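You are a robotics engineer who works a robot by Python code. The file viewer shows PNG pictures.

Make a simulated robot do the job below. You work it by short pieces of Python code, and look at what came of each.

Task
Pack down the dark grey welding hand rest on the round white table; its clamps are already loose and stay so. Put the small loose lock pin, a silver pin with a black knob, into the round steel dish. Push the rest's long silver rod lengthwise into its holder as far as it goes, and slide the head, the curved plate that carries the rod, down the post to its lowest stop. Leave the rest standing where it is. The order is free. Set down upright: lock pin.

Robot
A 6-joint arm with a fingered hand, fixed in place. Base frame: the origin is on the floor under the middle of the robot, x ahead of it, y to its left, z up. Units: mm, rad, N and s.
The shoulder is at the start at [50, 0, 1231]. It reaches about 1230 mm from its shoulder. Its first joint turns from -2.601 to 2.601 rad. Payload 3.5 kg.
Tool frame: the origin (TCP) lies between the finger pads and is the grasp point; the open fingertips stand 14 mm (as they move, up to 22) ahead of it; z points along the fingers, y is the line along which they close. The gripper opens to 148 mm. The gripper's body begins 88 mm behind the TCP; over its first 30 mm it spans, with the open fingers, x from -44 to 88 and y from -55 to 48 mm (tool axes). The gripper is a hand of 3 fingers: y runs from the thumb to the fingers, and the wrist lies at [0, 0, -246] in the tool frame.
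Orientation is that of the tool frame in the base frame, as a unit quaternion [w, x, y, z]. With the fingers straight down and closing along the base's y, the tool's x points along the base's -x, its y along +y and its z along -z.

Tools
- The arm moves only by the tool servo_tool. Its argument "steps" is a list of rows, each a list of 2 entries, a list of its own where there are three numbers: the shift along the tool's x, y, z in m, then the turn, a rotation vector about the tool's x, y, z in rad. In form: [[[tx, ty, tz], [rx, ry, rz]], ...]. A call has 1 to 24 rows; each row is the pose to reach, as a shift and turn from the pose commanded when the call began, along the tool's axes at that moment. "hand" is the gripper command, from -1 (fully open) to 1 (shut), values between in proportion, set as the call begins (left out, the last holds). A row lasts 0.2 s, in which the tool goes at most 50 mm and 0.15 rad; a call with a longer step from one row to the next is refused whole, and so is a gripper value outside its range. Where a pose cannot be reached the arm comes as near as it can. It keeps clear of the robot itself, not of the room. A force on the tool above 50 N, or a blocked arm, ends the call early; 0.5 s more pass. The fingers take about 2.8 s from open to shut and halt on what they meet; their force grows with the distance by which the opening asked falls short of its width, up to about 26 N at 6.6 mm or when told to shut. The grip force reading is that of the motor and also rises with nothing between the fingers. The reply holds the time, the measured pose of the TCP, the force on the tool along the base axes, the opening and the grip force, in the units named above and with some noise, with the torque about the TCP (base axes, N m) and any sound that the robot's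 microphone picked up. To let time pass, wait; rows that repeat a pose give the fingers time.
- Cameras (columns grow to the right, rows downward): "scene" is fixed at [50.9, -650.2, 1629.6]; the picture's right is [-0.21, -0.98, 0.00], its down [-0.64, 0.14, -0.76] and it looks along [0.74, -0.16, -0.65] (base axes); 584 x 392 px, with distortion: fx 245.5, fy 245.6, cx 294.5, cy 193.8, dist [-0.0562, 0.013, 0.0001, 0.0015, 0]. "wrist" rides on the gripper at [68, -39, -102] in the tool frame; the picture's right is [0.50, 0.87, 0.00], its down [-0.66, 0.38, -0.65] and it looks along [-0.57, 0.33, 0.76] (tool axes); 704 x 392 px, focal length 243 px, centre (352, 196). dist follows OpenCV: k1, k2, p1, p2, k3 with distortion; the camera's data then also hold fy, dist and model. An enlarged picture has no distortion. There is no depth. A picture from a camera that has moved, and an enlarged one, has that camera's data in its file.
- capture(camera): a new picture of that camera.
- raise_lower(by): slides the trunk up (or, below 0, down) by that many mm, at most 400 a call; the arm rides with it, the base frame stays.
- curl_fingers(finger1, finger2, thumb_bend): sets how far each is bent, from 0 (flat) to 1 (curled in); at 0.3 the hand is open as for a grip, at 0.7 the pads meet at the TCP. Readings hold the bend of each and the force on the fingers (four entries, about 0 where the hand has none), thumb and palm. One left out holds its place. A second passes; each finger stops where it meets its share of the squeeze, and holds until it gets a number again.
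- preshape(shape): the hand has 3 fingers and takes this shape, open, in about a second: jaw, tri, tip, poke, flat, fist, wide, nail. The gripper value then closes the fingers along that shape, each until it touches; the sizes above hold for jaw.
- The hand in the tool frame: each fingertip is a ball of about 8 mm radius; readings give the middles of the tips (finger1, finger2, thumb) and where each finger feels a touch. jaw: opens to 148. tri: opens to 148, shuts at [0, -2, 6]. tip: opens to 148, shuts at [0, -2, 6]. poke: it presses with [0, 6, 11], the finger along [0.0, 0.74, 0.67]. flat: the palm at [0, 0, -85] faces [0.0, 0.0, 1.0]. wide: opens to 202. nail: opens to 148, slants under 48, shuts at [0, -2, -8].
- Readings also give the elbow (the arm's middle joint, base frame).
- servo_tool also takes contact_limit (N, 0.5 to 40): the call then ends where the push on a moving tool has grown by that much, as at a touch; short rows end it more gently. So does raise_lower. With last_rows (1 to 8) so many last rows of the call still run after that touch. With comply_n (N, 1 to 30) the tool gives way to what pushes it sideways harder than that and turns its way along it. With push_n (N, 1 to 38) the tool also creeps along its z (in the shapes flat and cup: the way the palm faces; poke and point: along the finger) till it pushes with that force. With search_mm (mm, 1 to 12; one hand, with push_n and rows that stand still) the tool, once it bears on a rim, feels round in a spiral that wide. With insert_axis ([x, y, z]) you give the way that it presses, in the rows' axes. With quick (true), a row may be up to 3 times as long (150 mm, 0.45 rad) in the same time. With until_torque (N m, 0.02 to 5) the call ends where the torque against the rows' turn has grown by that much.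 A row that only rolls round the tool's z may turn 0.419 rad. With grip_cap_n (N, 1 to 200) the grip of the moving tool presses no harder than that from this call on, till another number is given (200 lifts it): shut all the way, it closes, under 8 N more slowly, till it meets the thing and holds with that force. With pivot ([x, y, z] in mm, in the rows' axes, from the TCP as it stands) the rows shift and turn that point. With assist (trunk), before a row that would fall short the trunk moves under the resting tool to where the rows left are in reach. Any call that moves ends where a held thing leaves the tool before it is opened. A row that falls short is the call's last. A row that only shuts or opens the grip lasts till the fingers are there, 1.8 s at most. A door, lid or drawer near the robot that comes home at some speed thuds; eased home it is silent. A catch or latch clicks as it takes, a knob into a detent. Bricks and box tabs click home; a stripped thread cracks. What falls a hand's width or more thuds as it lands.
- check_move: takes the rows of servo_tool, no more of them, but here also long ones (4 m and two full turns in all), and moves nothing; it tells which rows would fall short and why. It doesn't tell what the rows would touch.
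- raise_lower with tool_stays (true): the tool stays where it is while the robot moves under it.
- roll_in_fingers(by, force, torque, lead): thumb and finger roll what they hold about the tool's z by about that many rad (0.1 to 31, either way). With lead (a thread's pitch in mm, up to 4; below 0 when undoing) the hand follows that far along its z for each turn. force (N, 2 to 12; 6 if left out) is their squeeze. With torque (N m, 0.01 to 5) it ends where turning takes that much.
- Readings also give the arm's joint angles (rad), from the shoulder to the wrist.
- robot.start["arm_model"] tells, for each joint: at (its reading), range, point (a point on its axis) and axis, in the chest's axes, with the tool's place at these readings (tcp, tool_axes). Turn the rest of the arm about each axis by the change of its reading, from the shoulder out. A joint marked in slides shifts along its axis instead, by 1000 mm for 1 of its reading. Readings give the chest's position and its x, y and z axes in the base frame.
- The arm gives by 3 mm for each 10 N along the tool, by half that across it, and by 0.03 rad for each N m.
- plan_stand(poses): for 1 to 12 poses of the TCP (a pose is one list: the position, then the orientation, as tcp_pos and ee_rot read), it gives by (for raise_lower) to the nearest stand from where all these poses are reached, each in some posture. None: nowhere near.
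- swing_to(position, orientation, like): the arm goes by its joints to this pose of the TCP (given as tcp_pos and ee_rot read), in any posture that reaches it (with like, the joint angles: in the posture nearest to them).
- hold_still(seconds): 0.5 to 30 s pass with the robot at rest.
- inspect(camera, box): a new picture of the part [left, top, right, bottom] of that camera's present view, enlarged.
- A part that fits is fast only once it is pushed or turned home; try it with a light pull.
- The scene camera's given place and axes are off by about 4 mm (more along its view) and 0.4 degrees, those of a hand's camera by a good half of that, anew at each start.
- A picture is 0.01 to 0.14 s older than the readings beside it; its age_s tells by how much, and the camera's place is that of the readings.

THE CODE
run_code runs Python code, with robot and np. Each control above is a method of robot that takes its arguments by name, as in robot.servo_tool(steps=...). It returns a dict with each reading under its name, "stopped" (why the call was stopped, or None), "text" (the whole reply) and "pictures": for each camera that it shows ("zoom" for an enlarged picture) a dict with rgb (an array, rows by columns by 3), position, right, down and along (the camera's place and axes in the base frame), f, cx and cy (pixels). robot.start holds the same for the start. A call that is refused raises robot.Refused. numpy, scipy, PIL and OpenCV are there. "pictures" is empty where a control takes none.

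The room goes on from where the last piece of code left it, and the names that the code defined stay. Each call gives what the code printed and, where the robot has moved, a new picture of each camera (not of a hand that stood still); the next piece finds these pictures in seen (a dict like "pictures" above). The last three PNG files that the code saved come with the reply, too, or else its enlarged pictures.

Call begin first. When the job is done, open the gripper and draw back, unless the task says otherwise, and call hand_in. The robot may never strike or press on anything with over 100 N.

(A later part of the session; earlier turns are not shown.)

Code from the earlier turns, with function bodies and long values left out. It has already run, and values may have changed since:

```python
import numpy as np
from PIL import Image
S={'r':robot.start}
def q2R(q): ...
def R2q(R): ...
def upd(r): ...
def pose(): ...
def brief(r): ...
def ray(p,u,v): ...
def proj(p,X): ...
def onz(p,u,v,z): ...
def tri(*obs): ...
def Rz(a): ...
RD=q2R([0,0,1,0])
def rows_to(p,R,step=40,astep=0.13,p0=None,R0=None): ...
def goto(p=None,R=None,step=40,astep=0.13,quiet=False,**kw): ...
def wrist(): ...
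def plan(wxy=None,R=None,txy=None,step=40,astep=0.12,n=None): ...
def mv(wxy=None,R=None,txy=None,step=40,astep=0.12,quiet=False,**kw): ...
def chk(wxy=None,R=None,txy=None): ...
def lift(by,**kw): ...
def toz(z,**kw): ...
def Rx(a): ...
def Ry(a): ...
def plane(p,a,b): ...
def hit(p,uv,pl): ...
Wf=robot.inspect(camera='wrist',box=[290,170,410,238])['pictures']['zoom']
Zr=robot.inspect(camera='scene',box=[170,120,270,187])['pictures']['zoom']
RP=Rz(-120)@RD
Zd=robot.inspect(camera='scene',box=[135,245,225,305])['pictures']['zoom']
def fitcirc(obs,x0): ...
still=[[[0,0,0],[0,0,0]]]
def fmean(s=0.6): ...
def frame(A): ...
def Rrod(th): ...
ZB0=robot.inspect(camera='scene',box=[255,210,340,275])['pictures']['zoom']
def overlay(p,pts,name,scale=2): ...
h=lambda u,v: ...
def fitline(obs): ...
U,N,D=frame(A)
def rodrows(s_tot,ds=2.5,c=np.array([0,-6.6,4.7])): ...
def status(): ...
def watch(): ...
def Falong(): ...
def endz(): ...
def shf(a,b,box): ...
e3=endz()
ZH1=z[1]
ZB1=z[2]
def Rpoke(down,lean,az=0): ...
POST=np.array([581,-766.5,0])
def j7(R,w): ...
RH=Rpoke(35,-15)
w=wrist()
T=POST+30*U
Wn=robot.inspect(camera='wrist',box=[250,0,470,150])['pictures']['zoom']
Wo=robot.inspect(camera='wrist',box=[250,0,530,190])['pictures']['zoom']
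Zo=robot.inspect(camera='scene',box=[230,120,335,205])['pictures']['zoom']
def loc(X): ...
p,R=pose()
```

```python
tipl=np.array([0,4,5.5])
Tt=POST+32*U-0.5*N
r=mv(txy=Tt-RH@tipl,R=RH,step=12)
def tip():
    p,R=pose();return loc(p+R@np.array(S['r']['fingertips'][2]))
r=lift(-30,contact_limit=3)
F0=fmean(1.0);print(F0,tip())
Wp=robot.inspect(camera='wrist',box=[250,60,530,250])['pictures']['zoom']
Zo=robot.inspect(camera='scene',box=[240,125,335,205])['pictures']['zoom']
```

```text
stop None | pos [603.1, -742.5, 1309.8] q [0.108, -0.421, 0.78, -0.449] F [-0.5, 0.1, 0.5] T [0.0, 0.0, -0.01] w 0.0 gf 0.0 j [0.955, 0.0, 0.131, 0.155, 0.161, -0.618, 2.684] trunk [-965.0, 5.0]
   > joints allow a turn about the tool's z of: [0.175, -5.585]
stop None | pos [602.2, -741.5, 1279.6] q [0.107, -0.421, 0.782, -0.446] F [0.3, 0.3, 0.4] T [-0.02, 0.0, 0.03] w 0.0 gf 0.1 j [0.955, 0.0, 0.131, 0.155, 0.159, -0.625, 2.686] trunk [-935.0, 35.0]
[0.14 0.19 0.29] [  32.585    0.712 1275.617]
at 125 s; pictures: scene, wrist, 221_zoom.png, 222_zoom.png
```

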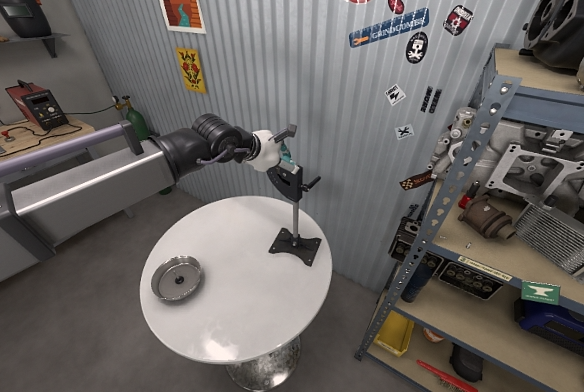

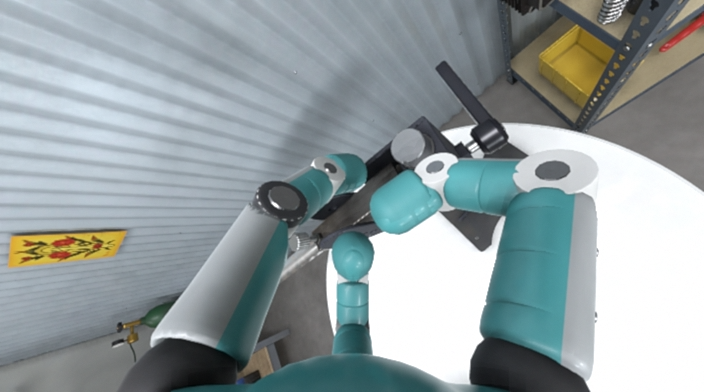

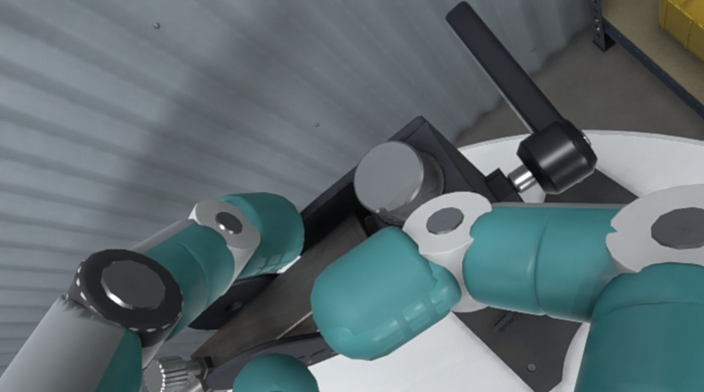

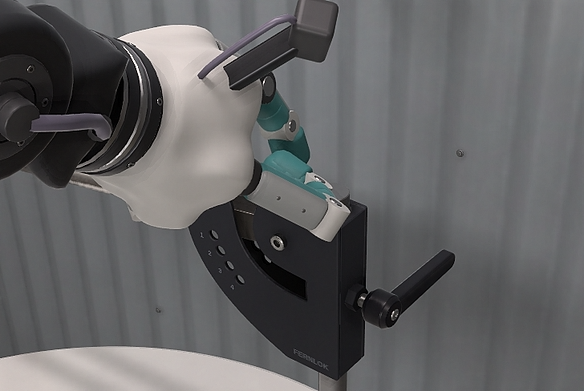

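```python
p,R=pose()
print('knuckle',loc(tri((Wp,680,228),(Zo,338,205))[0]),tri((Wp,680,228),(Zo,338,205))[1])
print([loc(p+R@np.array(t)) for t in [(58,33,-33),(-58,33,-33),(35,20,-18),(-35,20,-18),(0,-42,-30),(68,-39,-102)]])
def st2():
    r=upd(robot.hold_still(seconds=0.6));F=np.array(r['mean force'])-F0
    print('tip',tip(),'F U/N/z',np.array([F@U,F@N,F[2]]),r['finger forces'],r.get('touch'))
    return F
r=lift(-30,contact_limit=4);st2()
Wp=robot.inspect(camera='wrist',box=[250,60,530,250])['pictures']['zoom']
Zo=robot.inspect(camera='scene',box=[240,125,335,205])['pictures']['zoom']
```

```text
knuckle [ -34.717  -46.159 1298.102] [0.827 0.827]
[array([ -31.881,  -41.311, 1284.674]), array([  80.303,  -58.238, 1260.504]), array([  -6.356,  -25.153, 1281.447]), array([  61.342,  -35.368, 1266.861]), array([  43.285,   -5.312, 1329.977]), array([ -23.12 ,  -55.778, 1383.462])]
stop None | pos [603.2, -742.1, 1249.5] q [0.107, -0.421, 0.781, -0.448] F [0.2, 0.0, 1.0] T [0.01, -0.02, -0.01] w 0.0 gf 0.1 j [0.955, 0.0, 0.131, 0.154, 0.161, -0.621, 2.684] trunk [-905.0, 65.0]
tip [  32.785    1.851 1245.738] F U/N/z [-0.349 -0.031 -0.45 ] [0.0, 0.0, 0.0, 0.0, 0.0, 0.0] None
at 129 s; pictures: scene, wrist, 226_zoom.png, 227_zoom.png
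```

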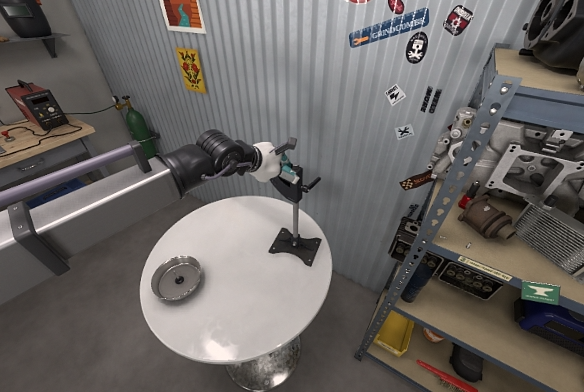

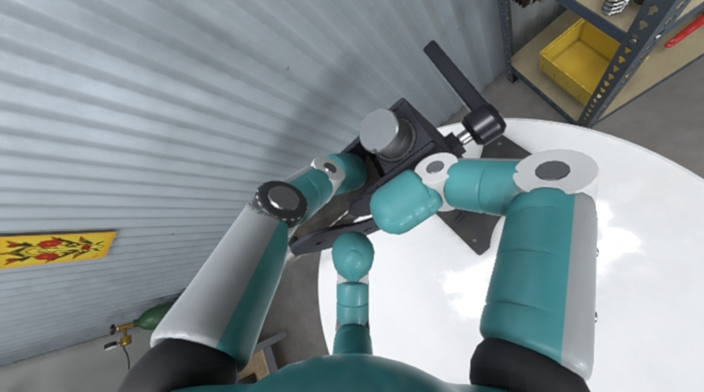

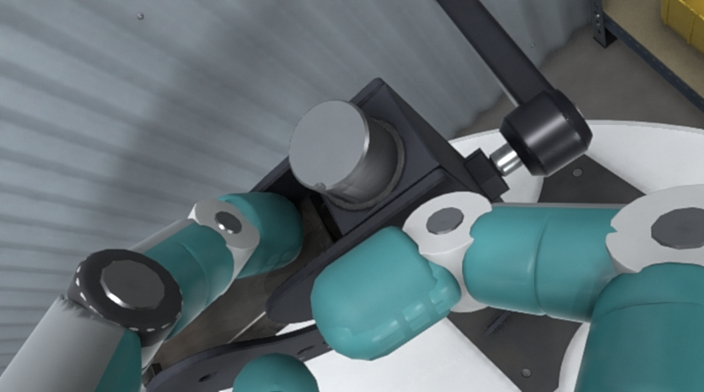

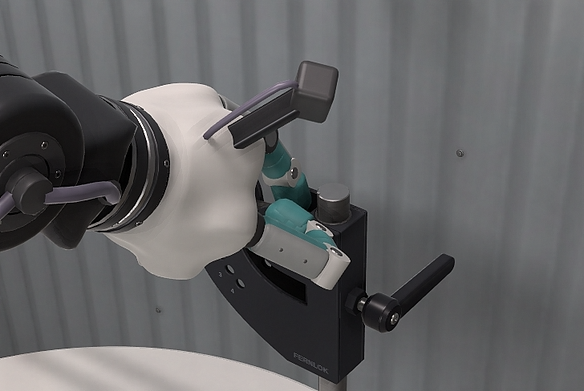

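```python
for k in range(2):
    r=lift(-35,contact_limit=4);st2()
    if r['stopped']:break
Zo=robot.inspect(camera='scene',box=[235,150,345,275])['pictures']['zoom']
```

```text
stop None | pos [604.1, -742.7, 1214.8] q [0.108, -0.421, 0.781, -0.448] F [-0.7, -0.1, -0.2] T [0.0, 0.02, 0.02] w 0.0 gf 0.1 j [0.955, 0.0, 0.131, 0.154, 0.161, -0.621, 2.684] trunk [-870.0, 100.0]
tip [  33.187    2.74  1210.725] F U/N/z [-0.061  0.442 -0.2  ] [0.1, 0.1, 0.0, 0.1, 0.2, 0.1] None
stop None | pos [602.8, -741.5, 1178.9] q [0.107, -0.422, 0.78, -0.449] F [0.4, 0.2, 1.2] T [-0.02, 0.02, -0.02] w 0.0 gf 0.0 j [0.955, 0.0, 0.131, 0.154, 0.161, -0.621, 2.684] trunk [-835.0, 135.0]
tip [  32.818    1.078 1175.249] F U/N/z [-0.081 -0.059 -0.68 ] [0.0, 0.0, 0.0, 0.0, 0.0, 0.1] None
at 135 s; pictures: scene, wrist, 233_zoom.png
```

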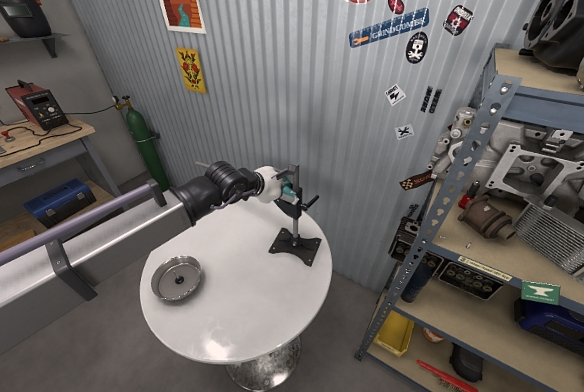

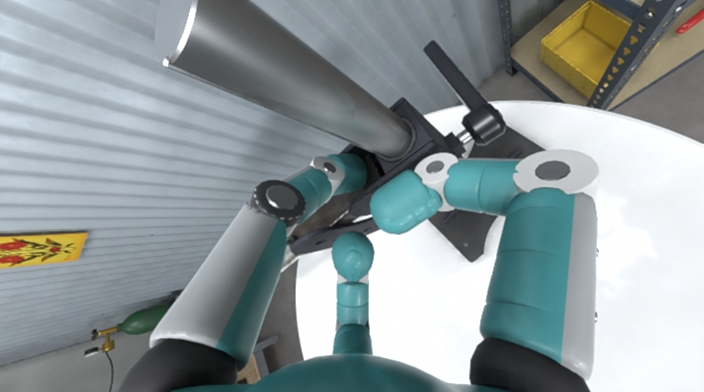

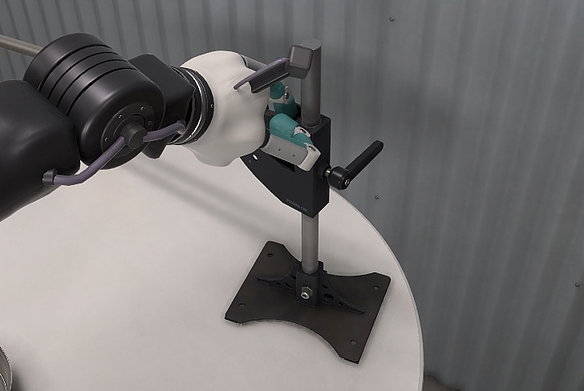

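```python
for by in (-35,-35,-20):
    r=lift(by,contact_limit=4);st2()
    if r['stopped']:break
Zo=robot.inspect(camera='scene',box=[245,185,335,275])['pictures']['zoom']
```

```text
stop None | pos [602.9, -742.7, 1145.8] q [0.107, -0.421, 0.782, -0.448] F [-0.1, -0.9, 0.0] T [-0.02, -0.04, 0.03] w 0.0 gf 0.1 j [0.955, 0.0, 0.133, 0.154, 0.161, -0.623, 2.684] trunk [-800.0, 170.0]
tip [  32.225    2.02  1141.934] F U/N/z [-0.336 -0.06   0.2  ] [0.0, 0.1, 0.0, 0.0, 0.1, 0.0] None
stop None | pos [602.7, -742.3, 1109.2] q [0.107, -0.422, 0.781, -0.448] F [-0.3, 0.4, -0.1] T [-0.01, 0.01, 0.02] w 0.0 gf 0.0 j [0.956, 0.0, 0.131, 0.154, 0.161, -0.621, 2.684] trunk [-765.0, 205.0]
tip [  32.284    1.664 1105.436] F U/N/z [-0.429  0.193 -0.56 ] [0.0, 0.1, 0.0, 0.0, 0.0, 0.1] None
stop the force on the tool changed by as much as was asked; the commanded pose is now the measured one | pos [603.8, -741.7, 1100.5] q [0.107, -0.422, 0.781, -0.448] F [0.2, 0.6, 1.2] T [0.03, -0.01, 0.0] w 0.0 gf 0.1 j [0.956, 0.0, 0.131, 0.154, 0.161, -0.621, 2.684] trunk [-757.0, 213.0]
   > touch: [-, -, [0.5, 5.0, 10.0]]
   > stopped: the force on the tool changed by as much as was asked; the commanded pose is now the measured one
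tip [  33.034    2.166 1097.576] F U/N/z [-0.154  0.171  2.37 ] [0.1, 0.0, 0.1, 0.0, 3.7, 0.1] [None, None, [-1.2, 3.8, 10.6]]
at 144 s; pictures: scene, wrist, 241_zoom.png
```

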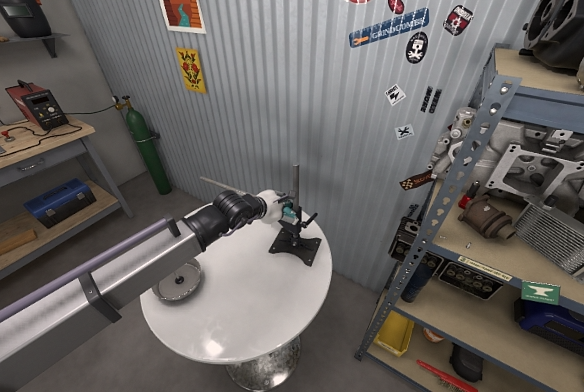

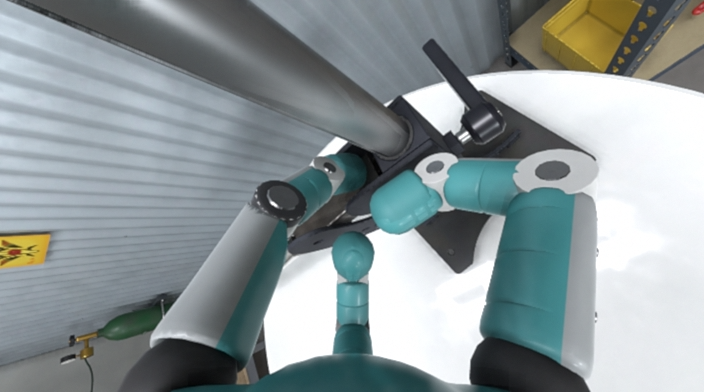

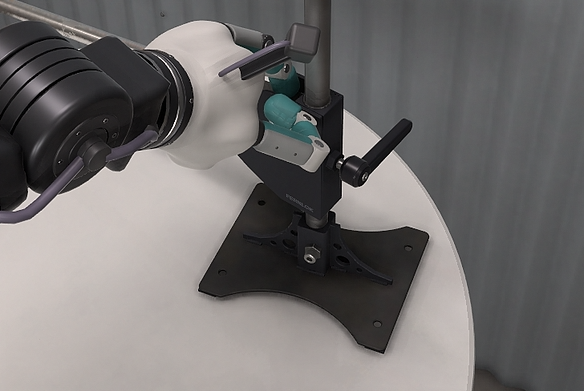

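```python
za=robot.inspect(camera='scene',box=[265,200,325,260])['pictures']['zoom']
for k in range(3):
    r=lift(-3,contact_limit=6);F=st2()
    if F[2]>12:break
zb=robot.inspect(camera='scene',box=[265,200,325,260])['pictures']['zoom']
Image.fromarray(np.hstack([za['rgb'],zb['rgb']])).save('a.png')
```

```text
stop None | pos [602.4, -741.6, 1099.7] q [0.107, -0.421, 0.78, -0.45] F [-0.3, -0.1, 8.4] T [-0.06, -0.05, -0.02] w 0.0 gf 0.0 j [0.956, 0.0, 0.131, 0.154, 0.162, -0.62, 2.684] trunk [-754.0, 216.0]
   > touch: [-, -, [-2.3, 0.6, 13.1]]
tip [  33.003    2.04  1096.344] F U/N/z [-0.084  0.274  8.92 ] [0.1, 0.1, 0.1, 0.0, 9.5, 0.1] [None, None, [-3.3, 0.5, 13.0]]
stop the force on the tool changed by as much as was asked; the commanded pose is now the measured one | pos [603.1, -742.0, 1098.4] q [0.11, -0.418, 0.778, -0.455] F [1.9, -0.7, 9.7] T [-0.05, -0.07, -0.01] w 0.0 gf 0.1 j [0.956, 0.0, 0.131, 0.154, 0.169, -0.606, 2.681] trunk [-753.0, 217.0]
   > touch: [-, -, [-3.2, 1.9, 13.7]]
   > stopped: the force on the tool changed by as much as was asked; the commanded pose is now the measured one
tip [  32.638    2.014 1094.952] F U/N/z [0.601 1.816 9.89 ] [0.1, 0.0, 0.0, 0.0, 10.0, 0.0] [None, None, [-2.8, 1.8, 13.4]]
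stop the force on the tool changed by as much as was asked; the commanded pose is now the measured one | pos [603.8, -741.7, 1102.2] q [0.112, -0.416, 0.775, -0.462] F [1.5, 1.1, 12.2] T [-0.06, -0.1, -0.03] w 0.0 gf 0.0 j [0.956, 0.0, 0.131, 0.152, 0.175, -0.592, 2.679] trunk [-752.0, 218.0]
   > touch: [-, -, [-2.7, 3.4, 11.9]]
   > stopped: the force on the tool changed by as much as was asked; the commanded pose is now the measured one
tip [  33.341    1.807 1097.658] F U/N/z [ 0.644  1.169 11.28 ] [0.1, 0.0, 0.0, 0.1, 11.0, 0.0] [None, None, [-3.3, 3.9, 12.2]]
at 149 s; pictures: scene, wrist, a.png
```

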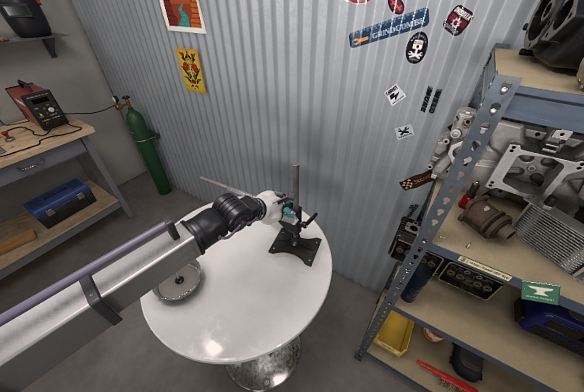

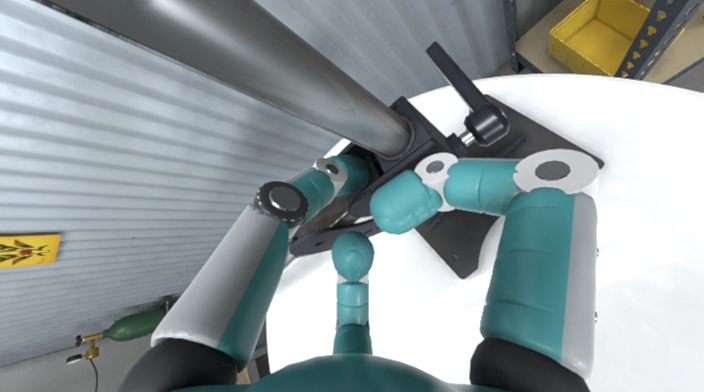

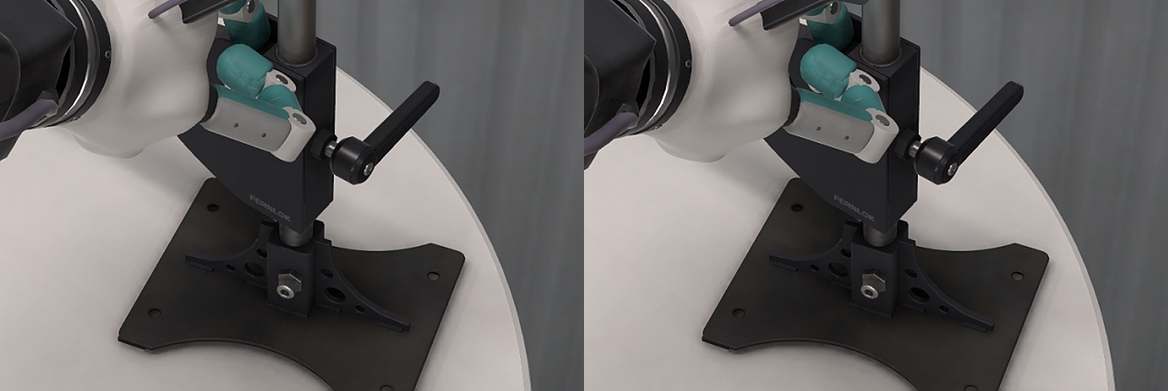

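```python
r=lift(45);st2()
p,R=pose()
r=mv(txy=p-140*N,R=RH,step=20)
Wq=robot.inspect(camera='wrist',box=[240,0,520,160])['pictures']['zoom']
Zs=robot.inspect(camera='scene',box=[190,155,335,275])['pictures']['zoom']
```

```text
stop None | pos [604.0, -743.2, 1142.5] q [0.111, -0.417, 0.777, -0.458] F [-0.2, -0.6, 0.6] T [-0.02, -0.01, 0.01] w 0.0 gf 0.1 j [0.956, 0.0, 0.131, 0.152, 0.171, -0.6, 2.681] trunk [-797.0, 173.0]
tip [  32.588    3.367 1140.34 ] F U/N/z [-0.477 -0.038 -0.1  ] [0.0, 0.0, 0.0, 0.1, 0.0, 0.0] None
stop None | pos [509.7, -638.9, 1140.7] q [0.108, -0.424, 0.781, -0.446] F [-0.7, 0.7, -0.4] T [-0.01, -0.03, 0.01] w 0.0 gf 0.1 j [0.984, 0.0, 0.063, 0.086, 0.208, -0.632, 2.625] trunk [-797.0, 173.0]
   > joints allow a turn about the tool's z of: [0.349, -5.585]
at 153 s; pictures: scene, wrist, 255_zoom.png, 256_zoom.png
```

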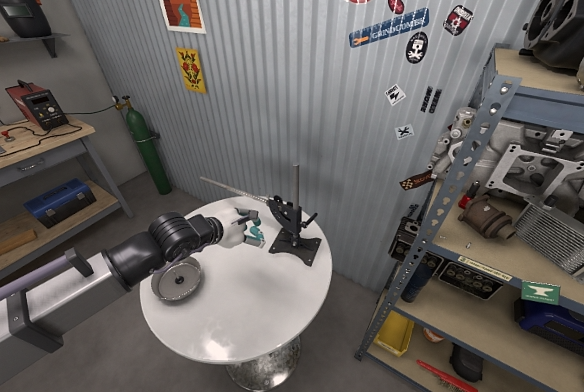

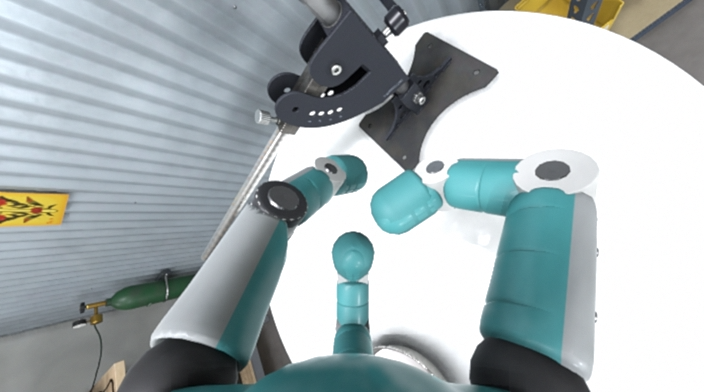

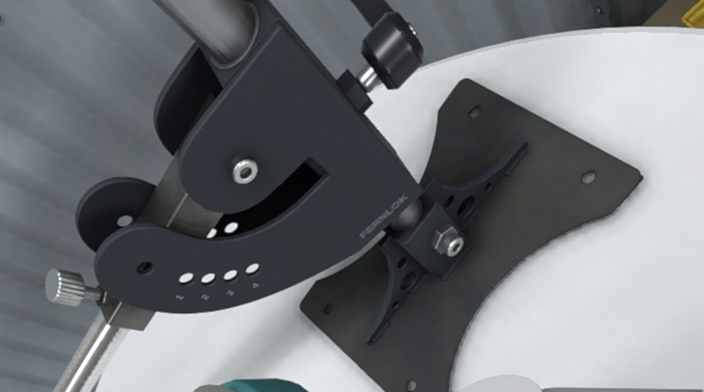

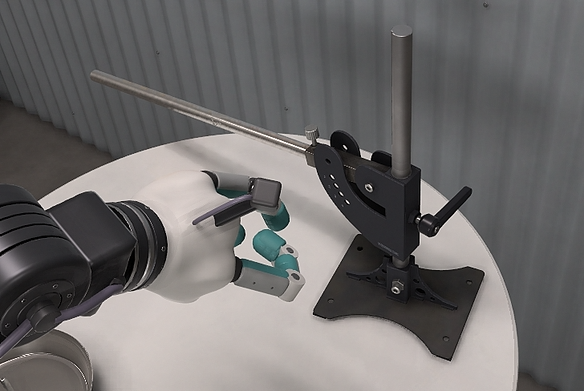

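```python
print('bolt now',loc(tri((Wq,245,171),(Zs,369,187))[0]))
r=lift(100)
Rv=Rz(28)@Rx(-25)@Rz(-120)@RD
w=np.array([560,-300])
mid=Rpoke(45,-90)
chk(wrist()[:2]-20*N[:2],mid); r=mv(wrist()[:2]-20*N[:2],mid)
chk(w,Rv); r=mv(w,Rv)
r=upd(robot.preshape(shape='jaw'))
r=upd(robot.servo_tool(steps=still*3,hand=-1));brief(r)
```

```text
bolt now [  26.589  -17.238 1084.179]
stop None | pos [510.4, -639.8, 1240.9] q [0.109, -0.424, 0.78, -0.447] F [-0.2, 0.5, 0.8] T [0.0, 0.01, -0.01] w 0.0 gf 0.0 j [0.984, 0.0, 0.063, 0.086, 0.208, -0.632, 2.625] trunk [-897.0, 73.0]
every row is in reach
fingertips at the last pose, as now bent (base frame): [[463.0, -602.0, 1242.0], [448.0, -586.0, 1219.0], [480.0, -608.0, 1204.0]]
stop None | pos [476.9, -603.9, 1208.3] q [0.161, 0.844, -0.376, 0.348] F [1.1, -0.8, 0.0] T [0.02, -0.02, -0.03] w 0.0 gf 0.2 j [0.988, 0.0, 0.054, 0.073, 0.134, -0.792, 1.37] trunk [-897.0, 73.0]
   > joints allow a turn about the tool's z of: [1.571, -4.363]
every row is in reach
fingertips at the last pose, as now bent (base frame): [[613.0, -365.0, 1186.0], [612.0, -395.0, 1198.0], [612.0, -394.0, 1155.0]]
stop None | pos [608.6, -391.7, 1159.4] q [0.209, 0.702, 0.679, -0.057] F [-0.2, -0.3, -0.5] T [-0.02, -0.01, 0.01] w 0.0 gf 0.1 j [0.532, 0.0, 0.066, 0.086, -0.236, -1.199, -0.452] trunk [-897.0, 73.0]
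   > joints allow a turn about the tool's z of: [0.0, 0.0]
stop None | pos [608.6, -391.7, 1159.5] q [0.209, 0.703, 0.677, -0.058] F [-0.2, 0.2, -0.6] T [0.02, 0.02, 0.02] w 147.1 gf 0.0 j [0.534, 0.0, 0.066, 0.086, -0.236, -1.199, -0.452] trunk [-897.0, 73.0]
   > mean force: [0.0, 0.03, 0.0]
   > joints allow a turn about the tool's z of: [0.0, 0.0]
at 164 s; pictures: scene, wrist
```

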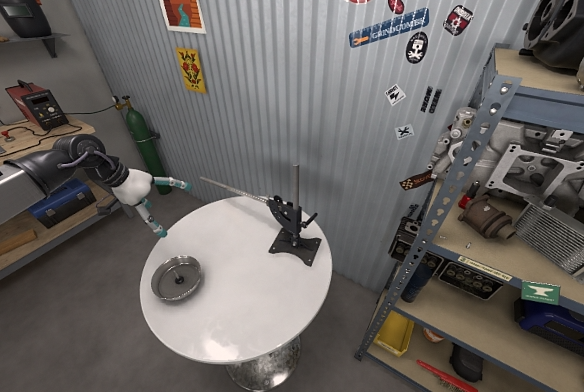

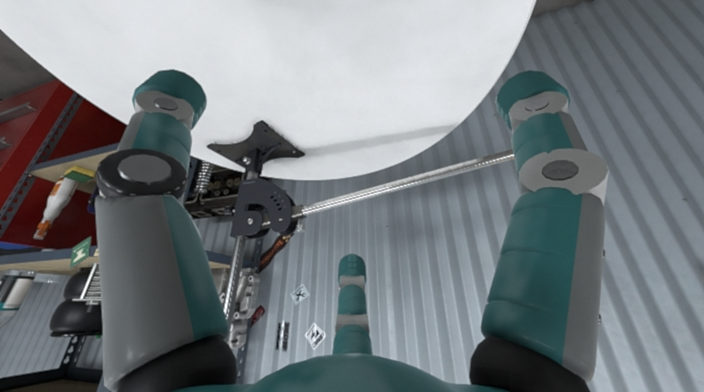

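```python
Wr=robot.inspect(camera='wrist',box=[195,115,335,245])['pictures']['zoom']
r=mv([580,-280],Rz(18)@Rv)
W9=robot.capture(camera='wrist')['pictures']['wrist']
uv=proj(W9,[964,-430,995]);print(uv)
Ws=robot.inspect(camera='wrist',box=[int(uv[0])-60,int(uv[1])-34,int(uv[0])+60,int(uv[1])+34])['pictures']['zoom']
Zt=robot.inspect(camera='scene',box=[190,155,290,222])['pictures']['zoom']
```

```text
stop None | pos [657.0, -352.8, 1159.2] q [0.216, 0.587, 0.78, -0.026] F [0.3, 0.3, -0.2] T [0.01, 0.02, 0.03] w 147.1 gf 0.0 j [0.485, 0.0, 0.072, 0.089, -0.127, -1.152, -0.74] trunk [-897.0, 73.0]
   > joints allow a turn about the tool's z of: [3.665, -2.269]
[437.486 171.657]
at 165 s; pictures: scene, wrist, 266_zoom.png, 269_zoom.png, 270_zoom.png
```

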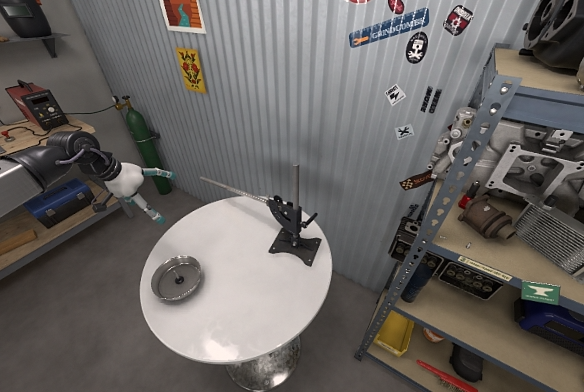

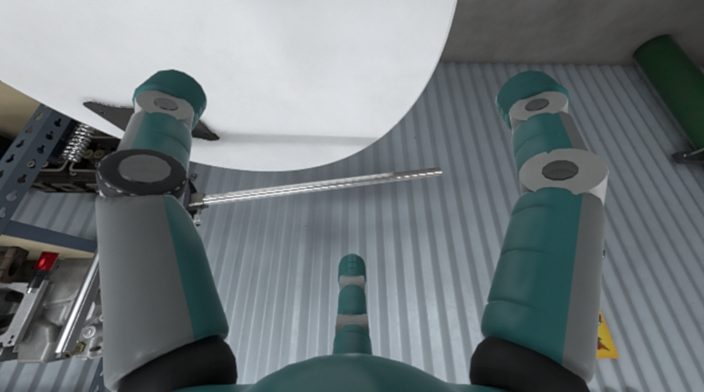

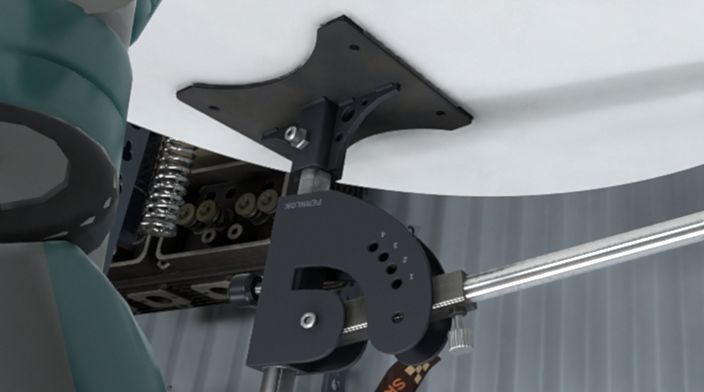

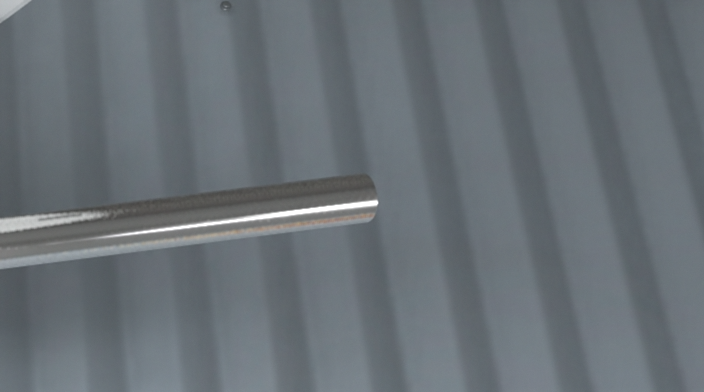

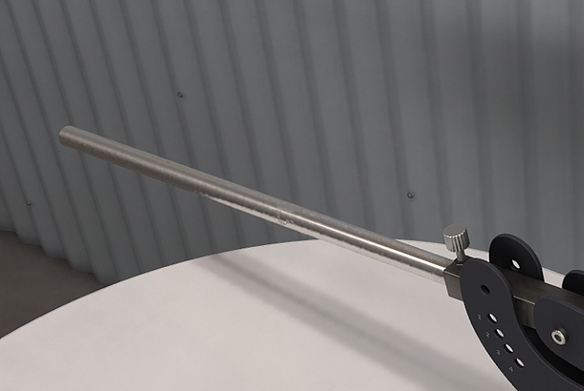

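```python
e_old,_=tri((Wf,345,192),(Zr,87,146));e_new,er=tri((Ws,370,198),(Zt,66,135))
b_old=np.array([589.4,-735.6,1240.])+17*N;b_new=tri((Wr,308,321),(Zt,559,337),(Wq,245,171))[0]+17*N
print(e_old,e_new,er,b_old,b_new)
for e,b in ((e_old,b_old),(e_new,b_new)):
    d=e-b;print('len',np.linalg.norm(d),'slope',np.degrees(np.arcsin(d[2]/np.linalg.norm(d))),'az',np.degrees(np.arctan2(d[1],d[0])))
# rod end seen at the stop, carried down with the head
print('expected end px',proj(Zt,hit(e3,(69,139),(e_new,N))+[0,0,b_new[2]-1232]), 'seen (66,135)')
r=lift(60)
r=mv([560,-200],RP)
r=upd(robot.hold_still(seconds=3))
z3=robot.inspect(camera='scene',box=[255,210,340,275])['pictures']['zoom']
print('base',shf(ZB0,z3,(105,210,175,275)),shf(ZB0,z3,(320,280,395,350)))
Zd2=robot.inspect(camera='scene',box=[135,245,225,305])['pictures']['zoom']
print('dish',shf(Zd,Zd2,(100,200,200,350)))
Zf=robot.inspect(camera='scene',box=[135,155,345,310])['pictures']['zoom']
```

```text
[1006.34  -391.929 1138.983] [ 966.666 -426.739  992.917] [1.664 1.664] [ 600.754 -748.252 1240.   ] [ 600.754 -748.619 1083.444]
len 549.2447192208914 slope -10.59813690779016 az 41.30057855791384
len 495.6755883010557 slope -10.523182051427447 az 41.33694890648743
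expected end px [ 63.66  132.437] seen (66,135)
stop None | pos [656.1, -352.5, 1219.2] q [0.214, 0.588, 0.78, -0.025] F [-0.2, 0.2, -0.3] T [0.01, 0.01, 0.0] w 147.1 gf 0.0 j [0.485, 0.0, 0.072, 0.089, -0.127, -1.152, -0.738] trunk [-957.0, 13.0]
stop None | pos [559.0, -201.5, 1196.2] q [0.001, 0.865, 0.503, 0.0] F [-0.4, -0.9, 0.1] T [0.04, -0.01, -0.02] w 147.1 gf 0.1 j [0.374, 0.0, 0.045, 0.063, -0.002, -1.569, 0.143] trunk [-957.0, 13.0]
   > joints allow a turn about the tool's z of: [2.793, -3.142]
base (1.75, 1.75, 1.0) (2.25, 1.25, 1.0)
dish (0.0, 0.0, 1.0)
at 171 s; pictures: scene, wrist, 275_zoom.png, 276_zoom.png, 277_zoom.png
```

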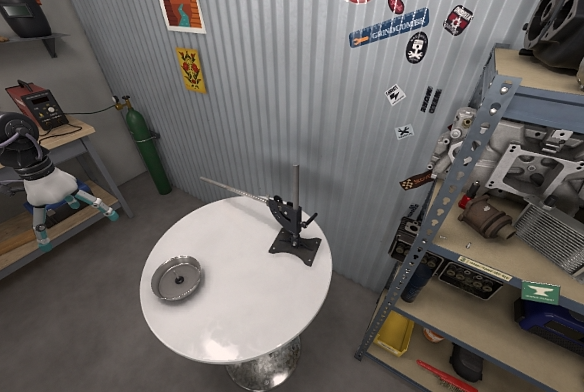

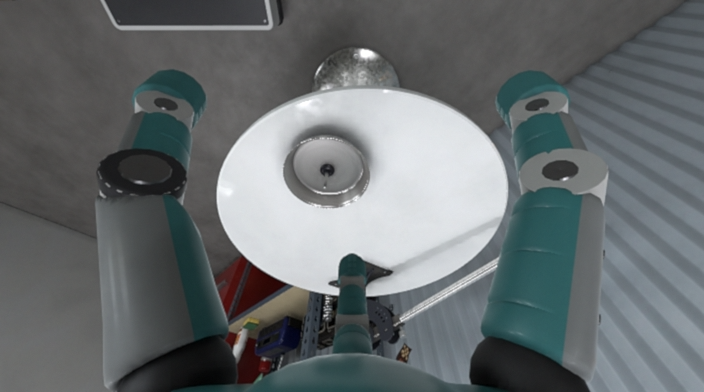

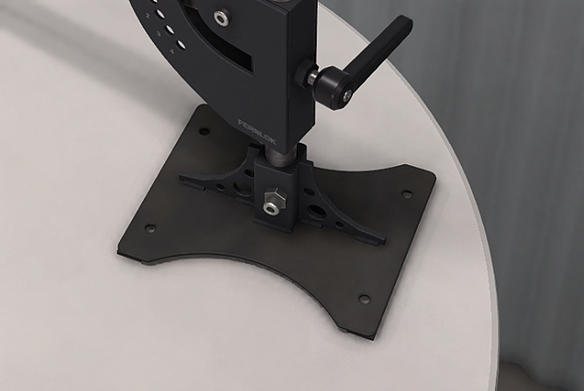

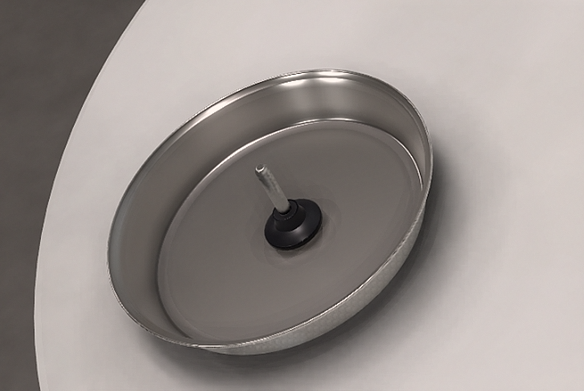

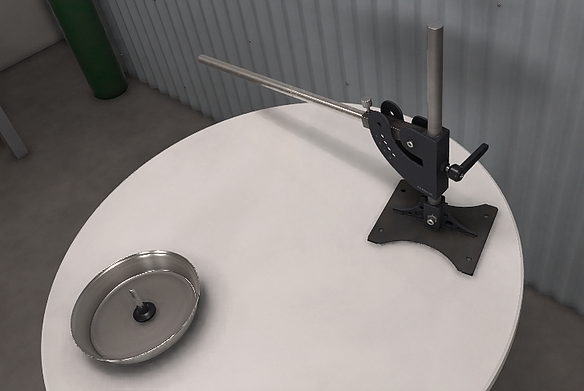

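Request:
hand_in()

```text
Handed in.
```

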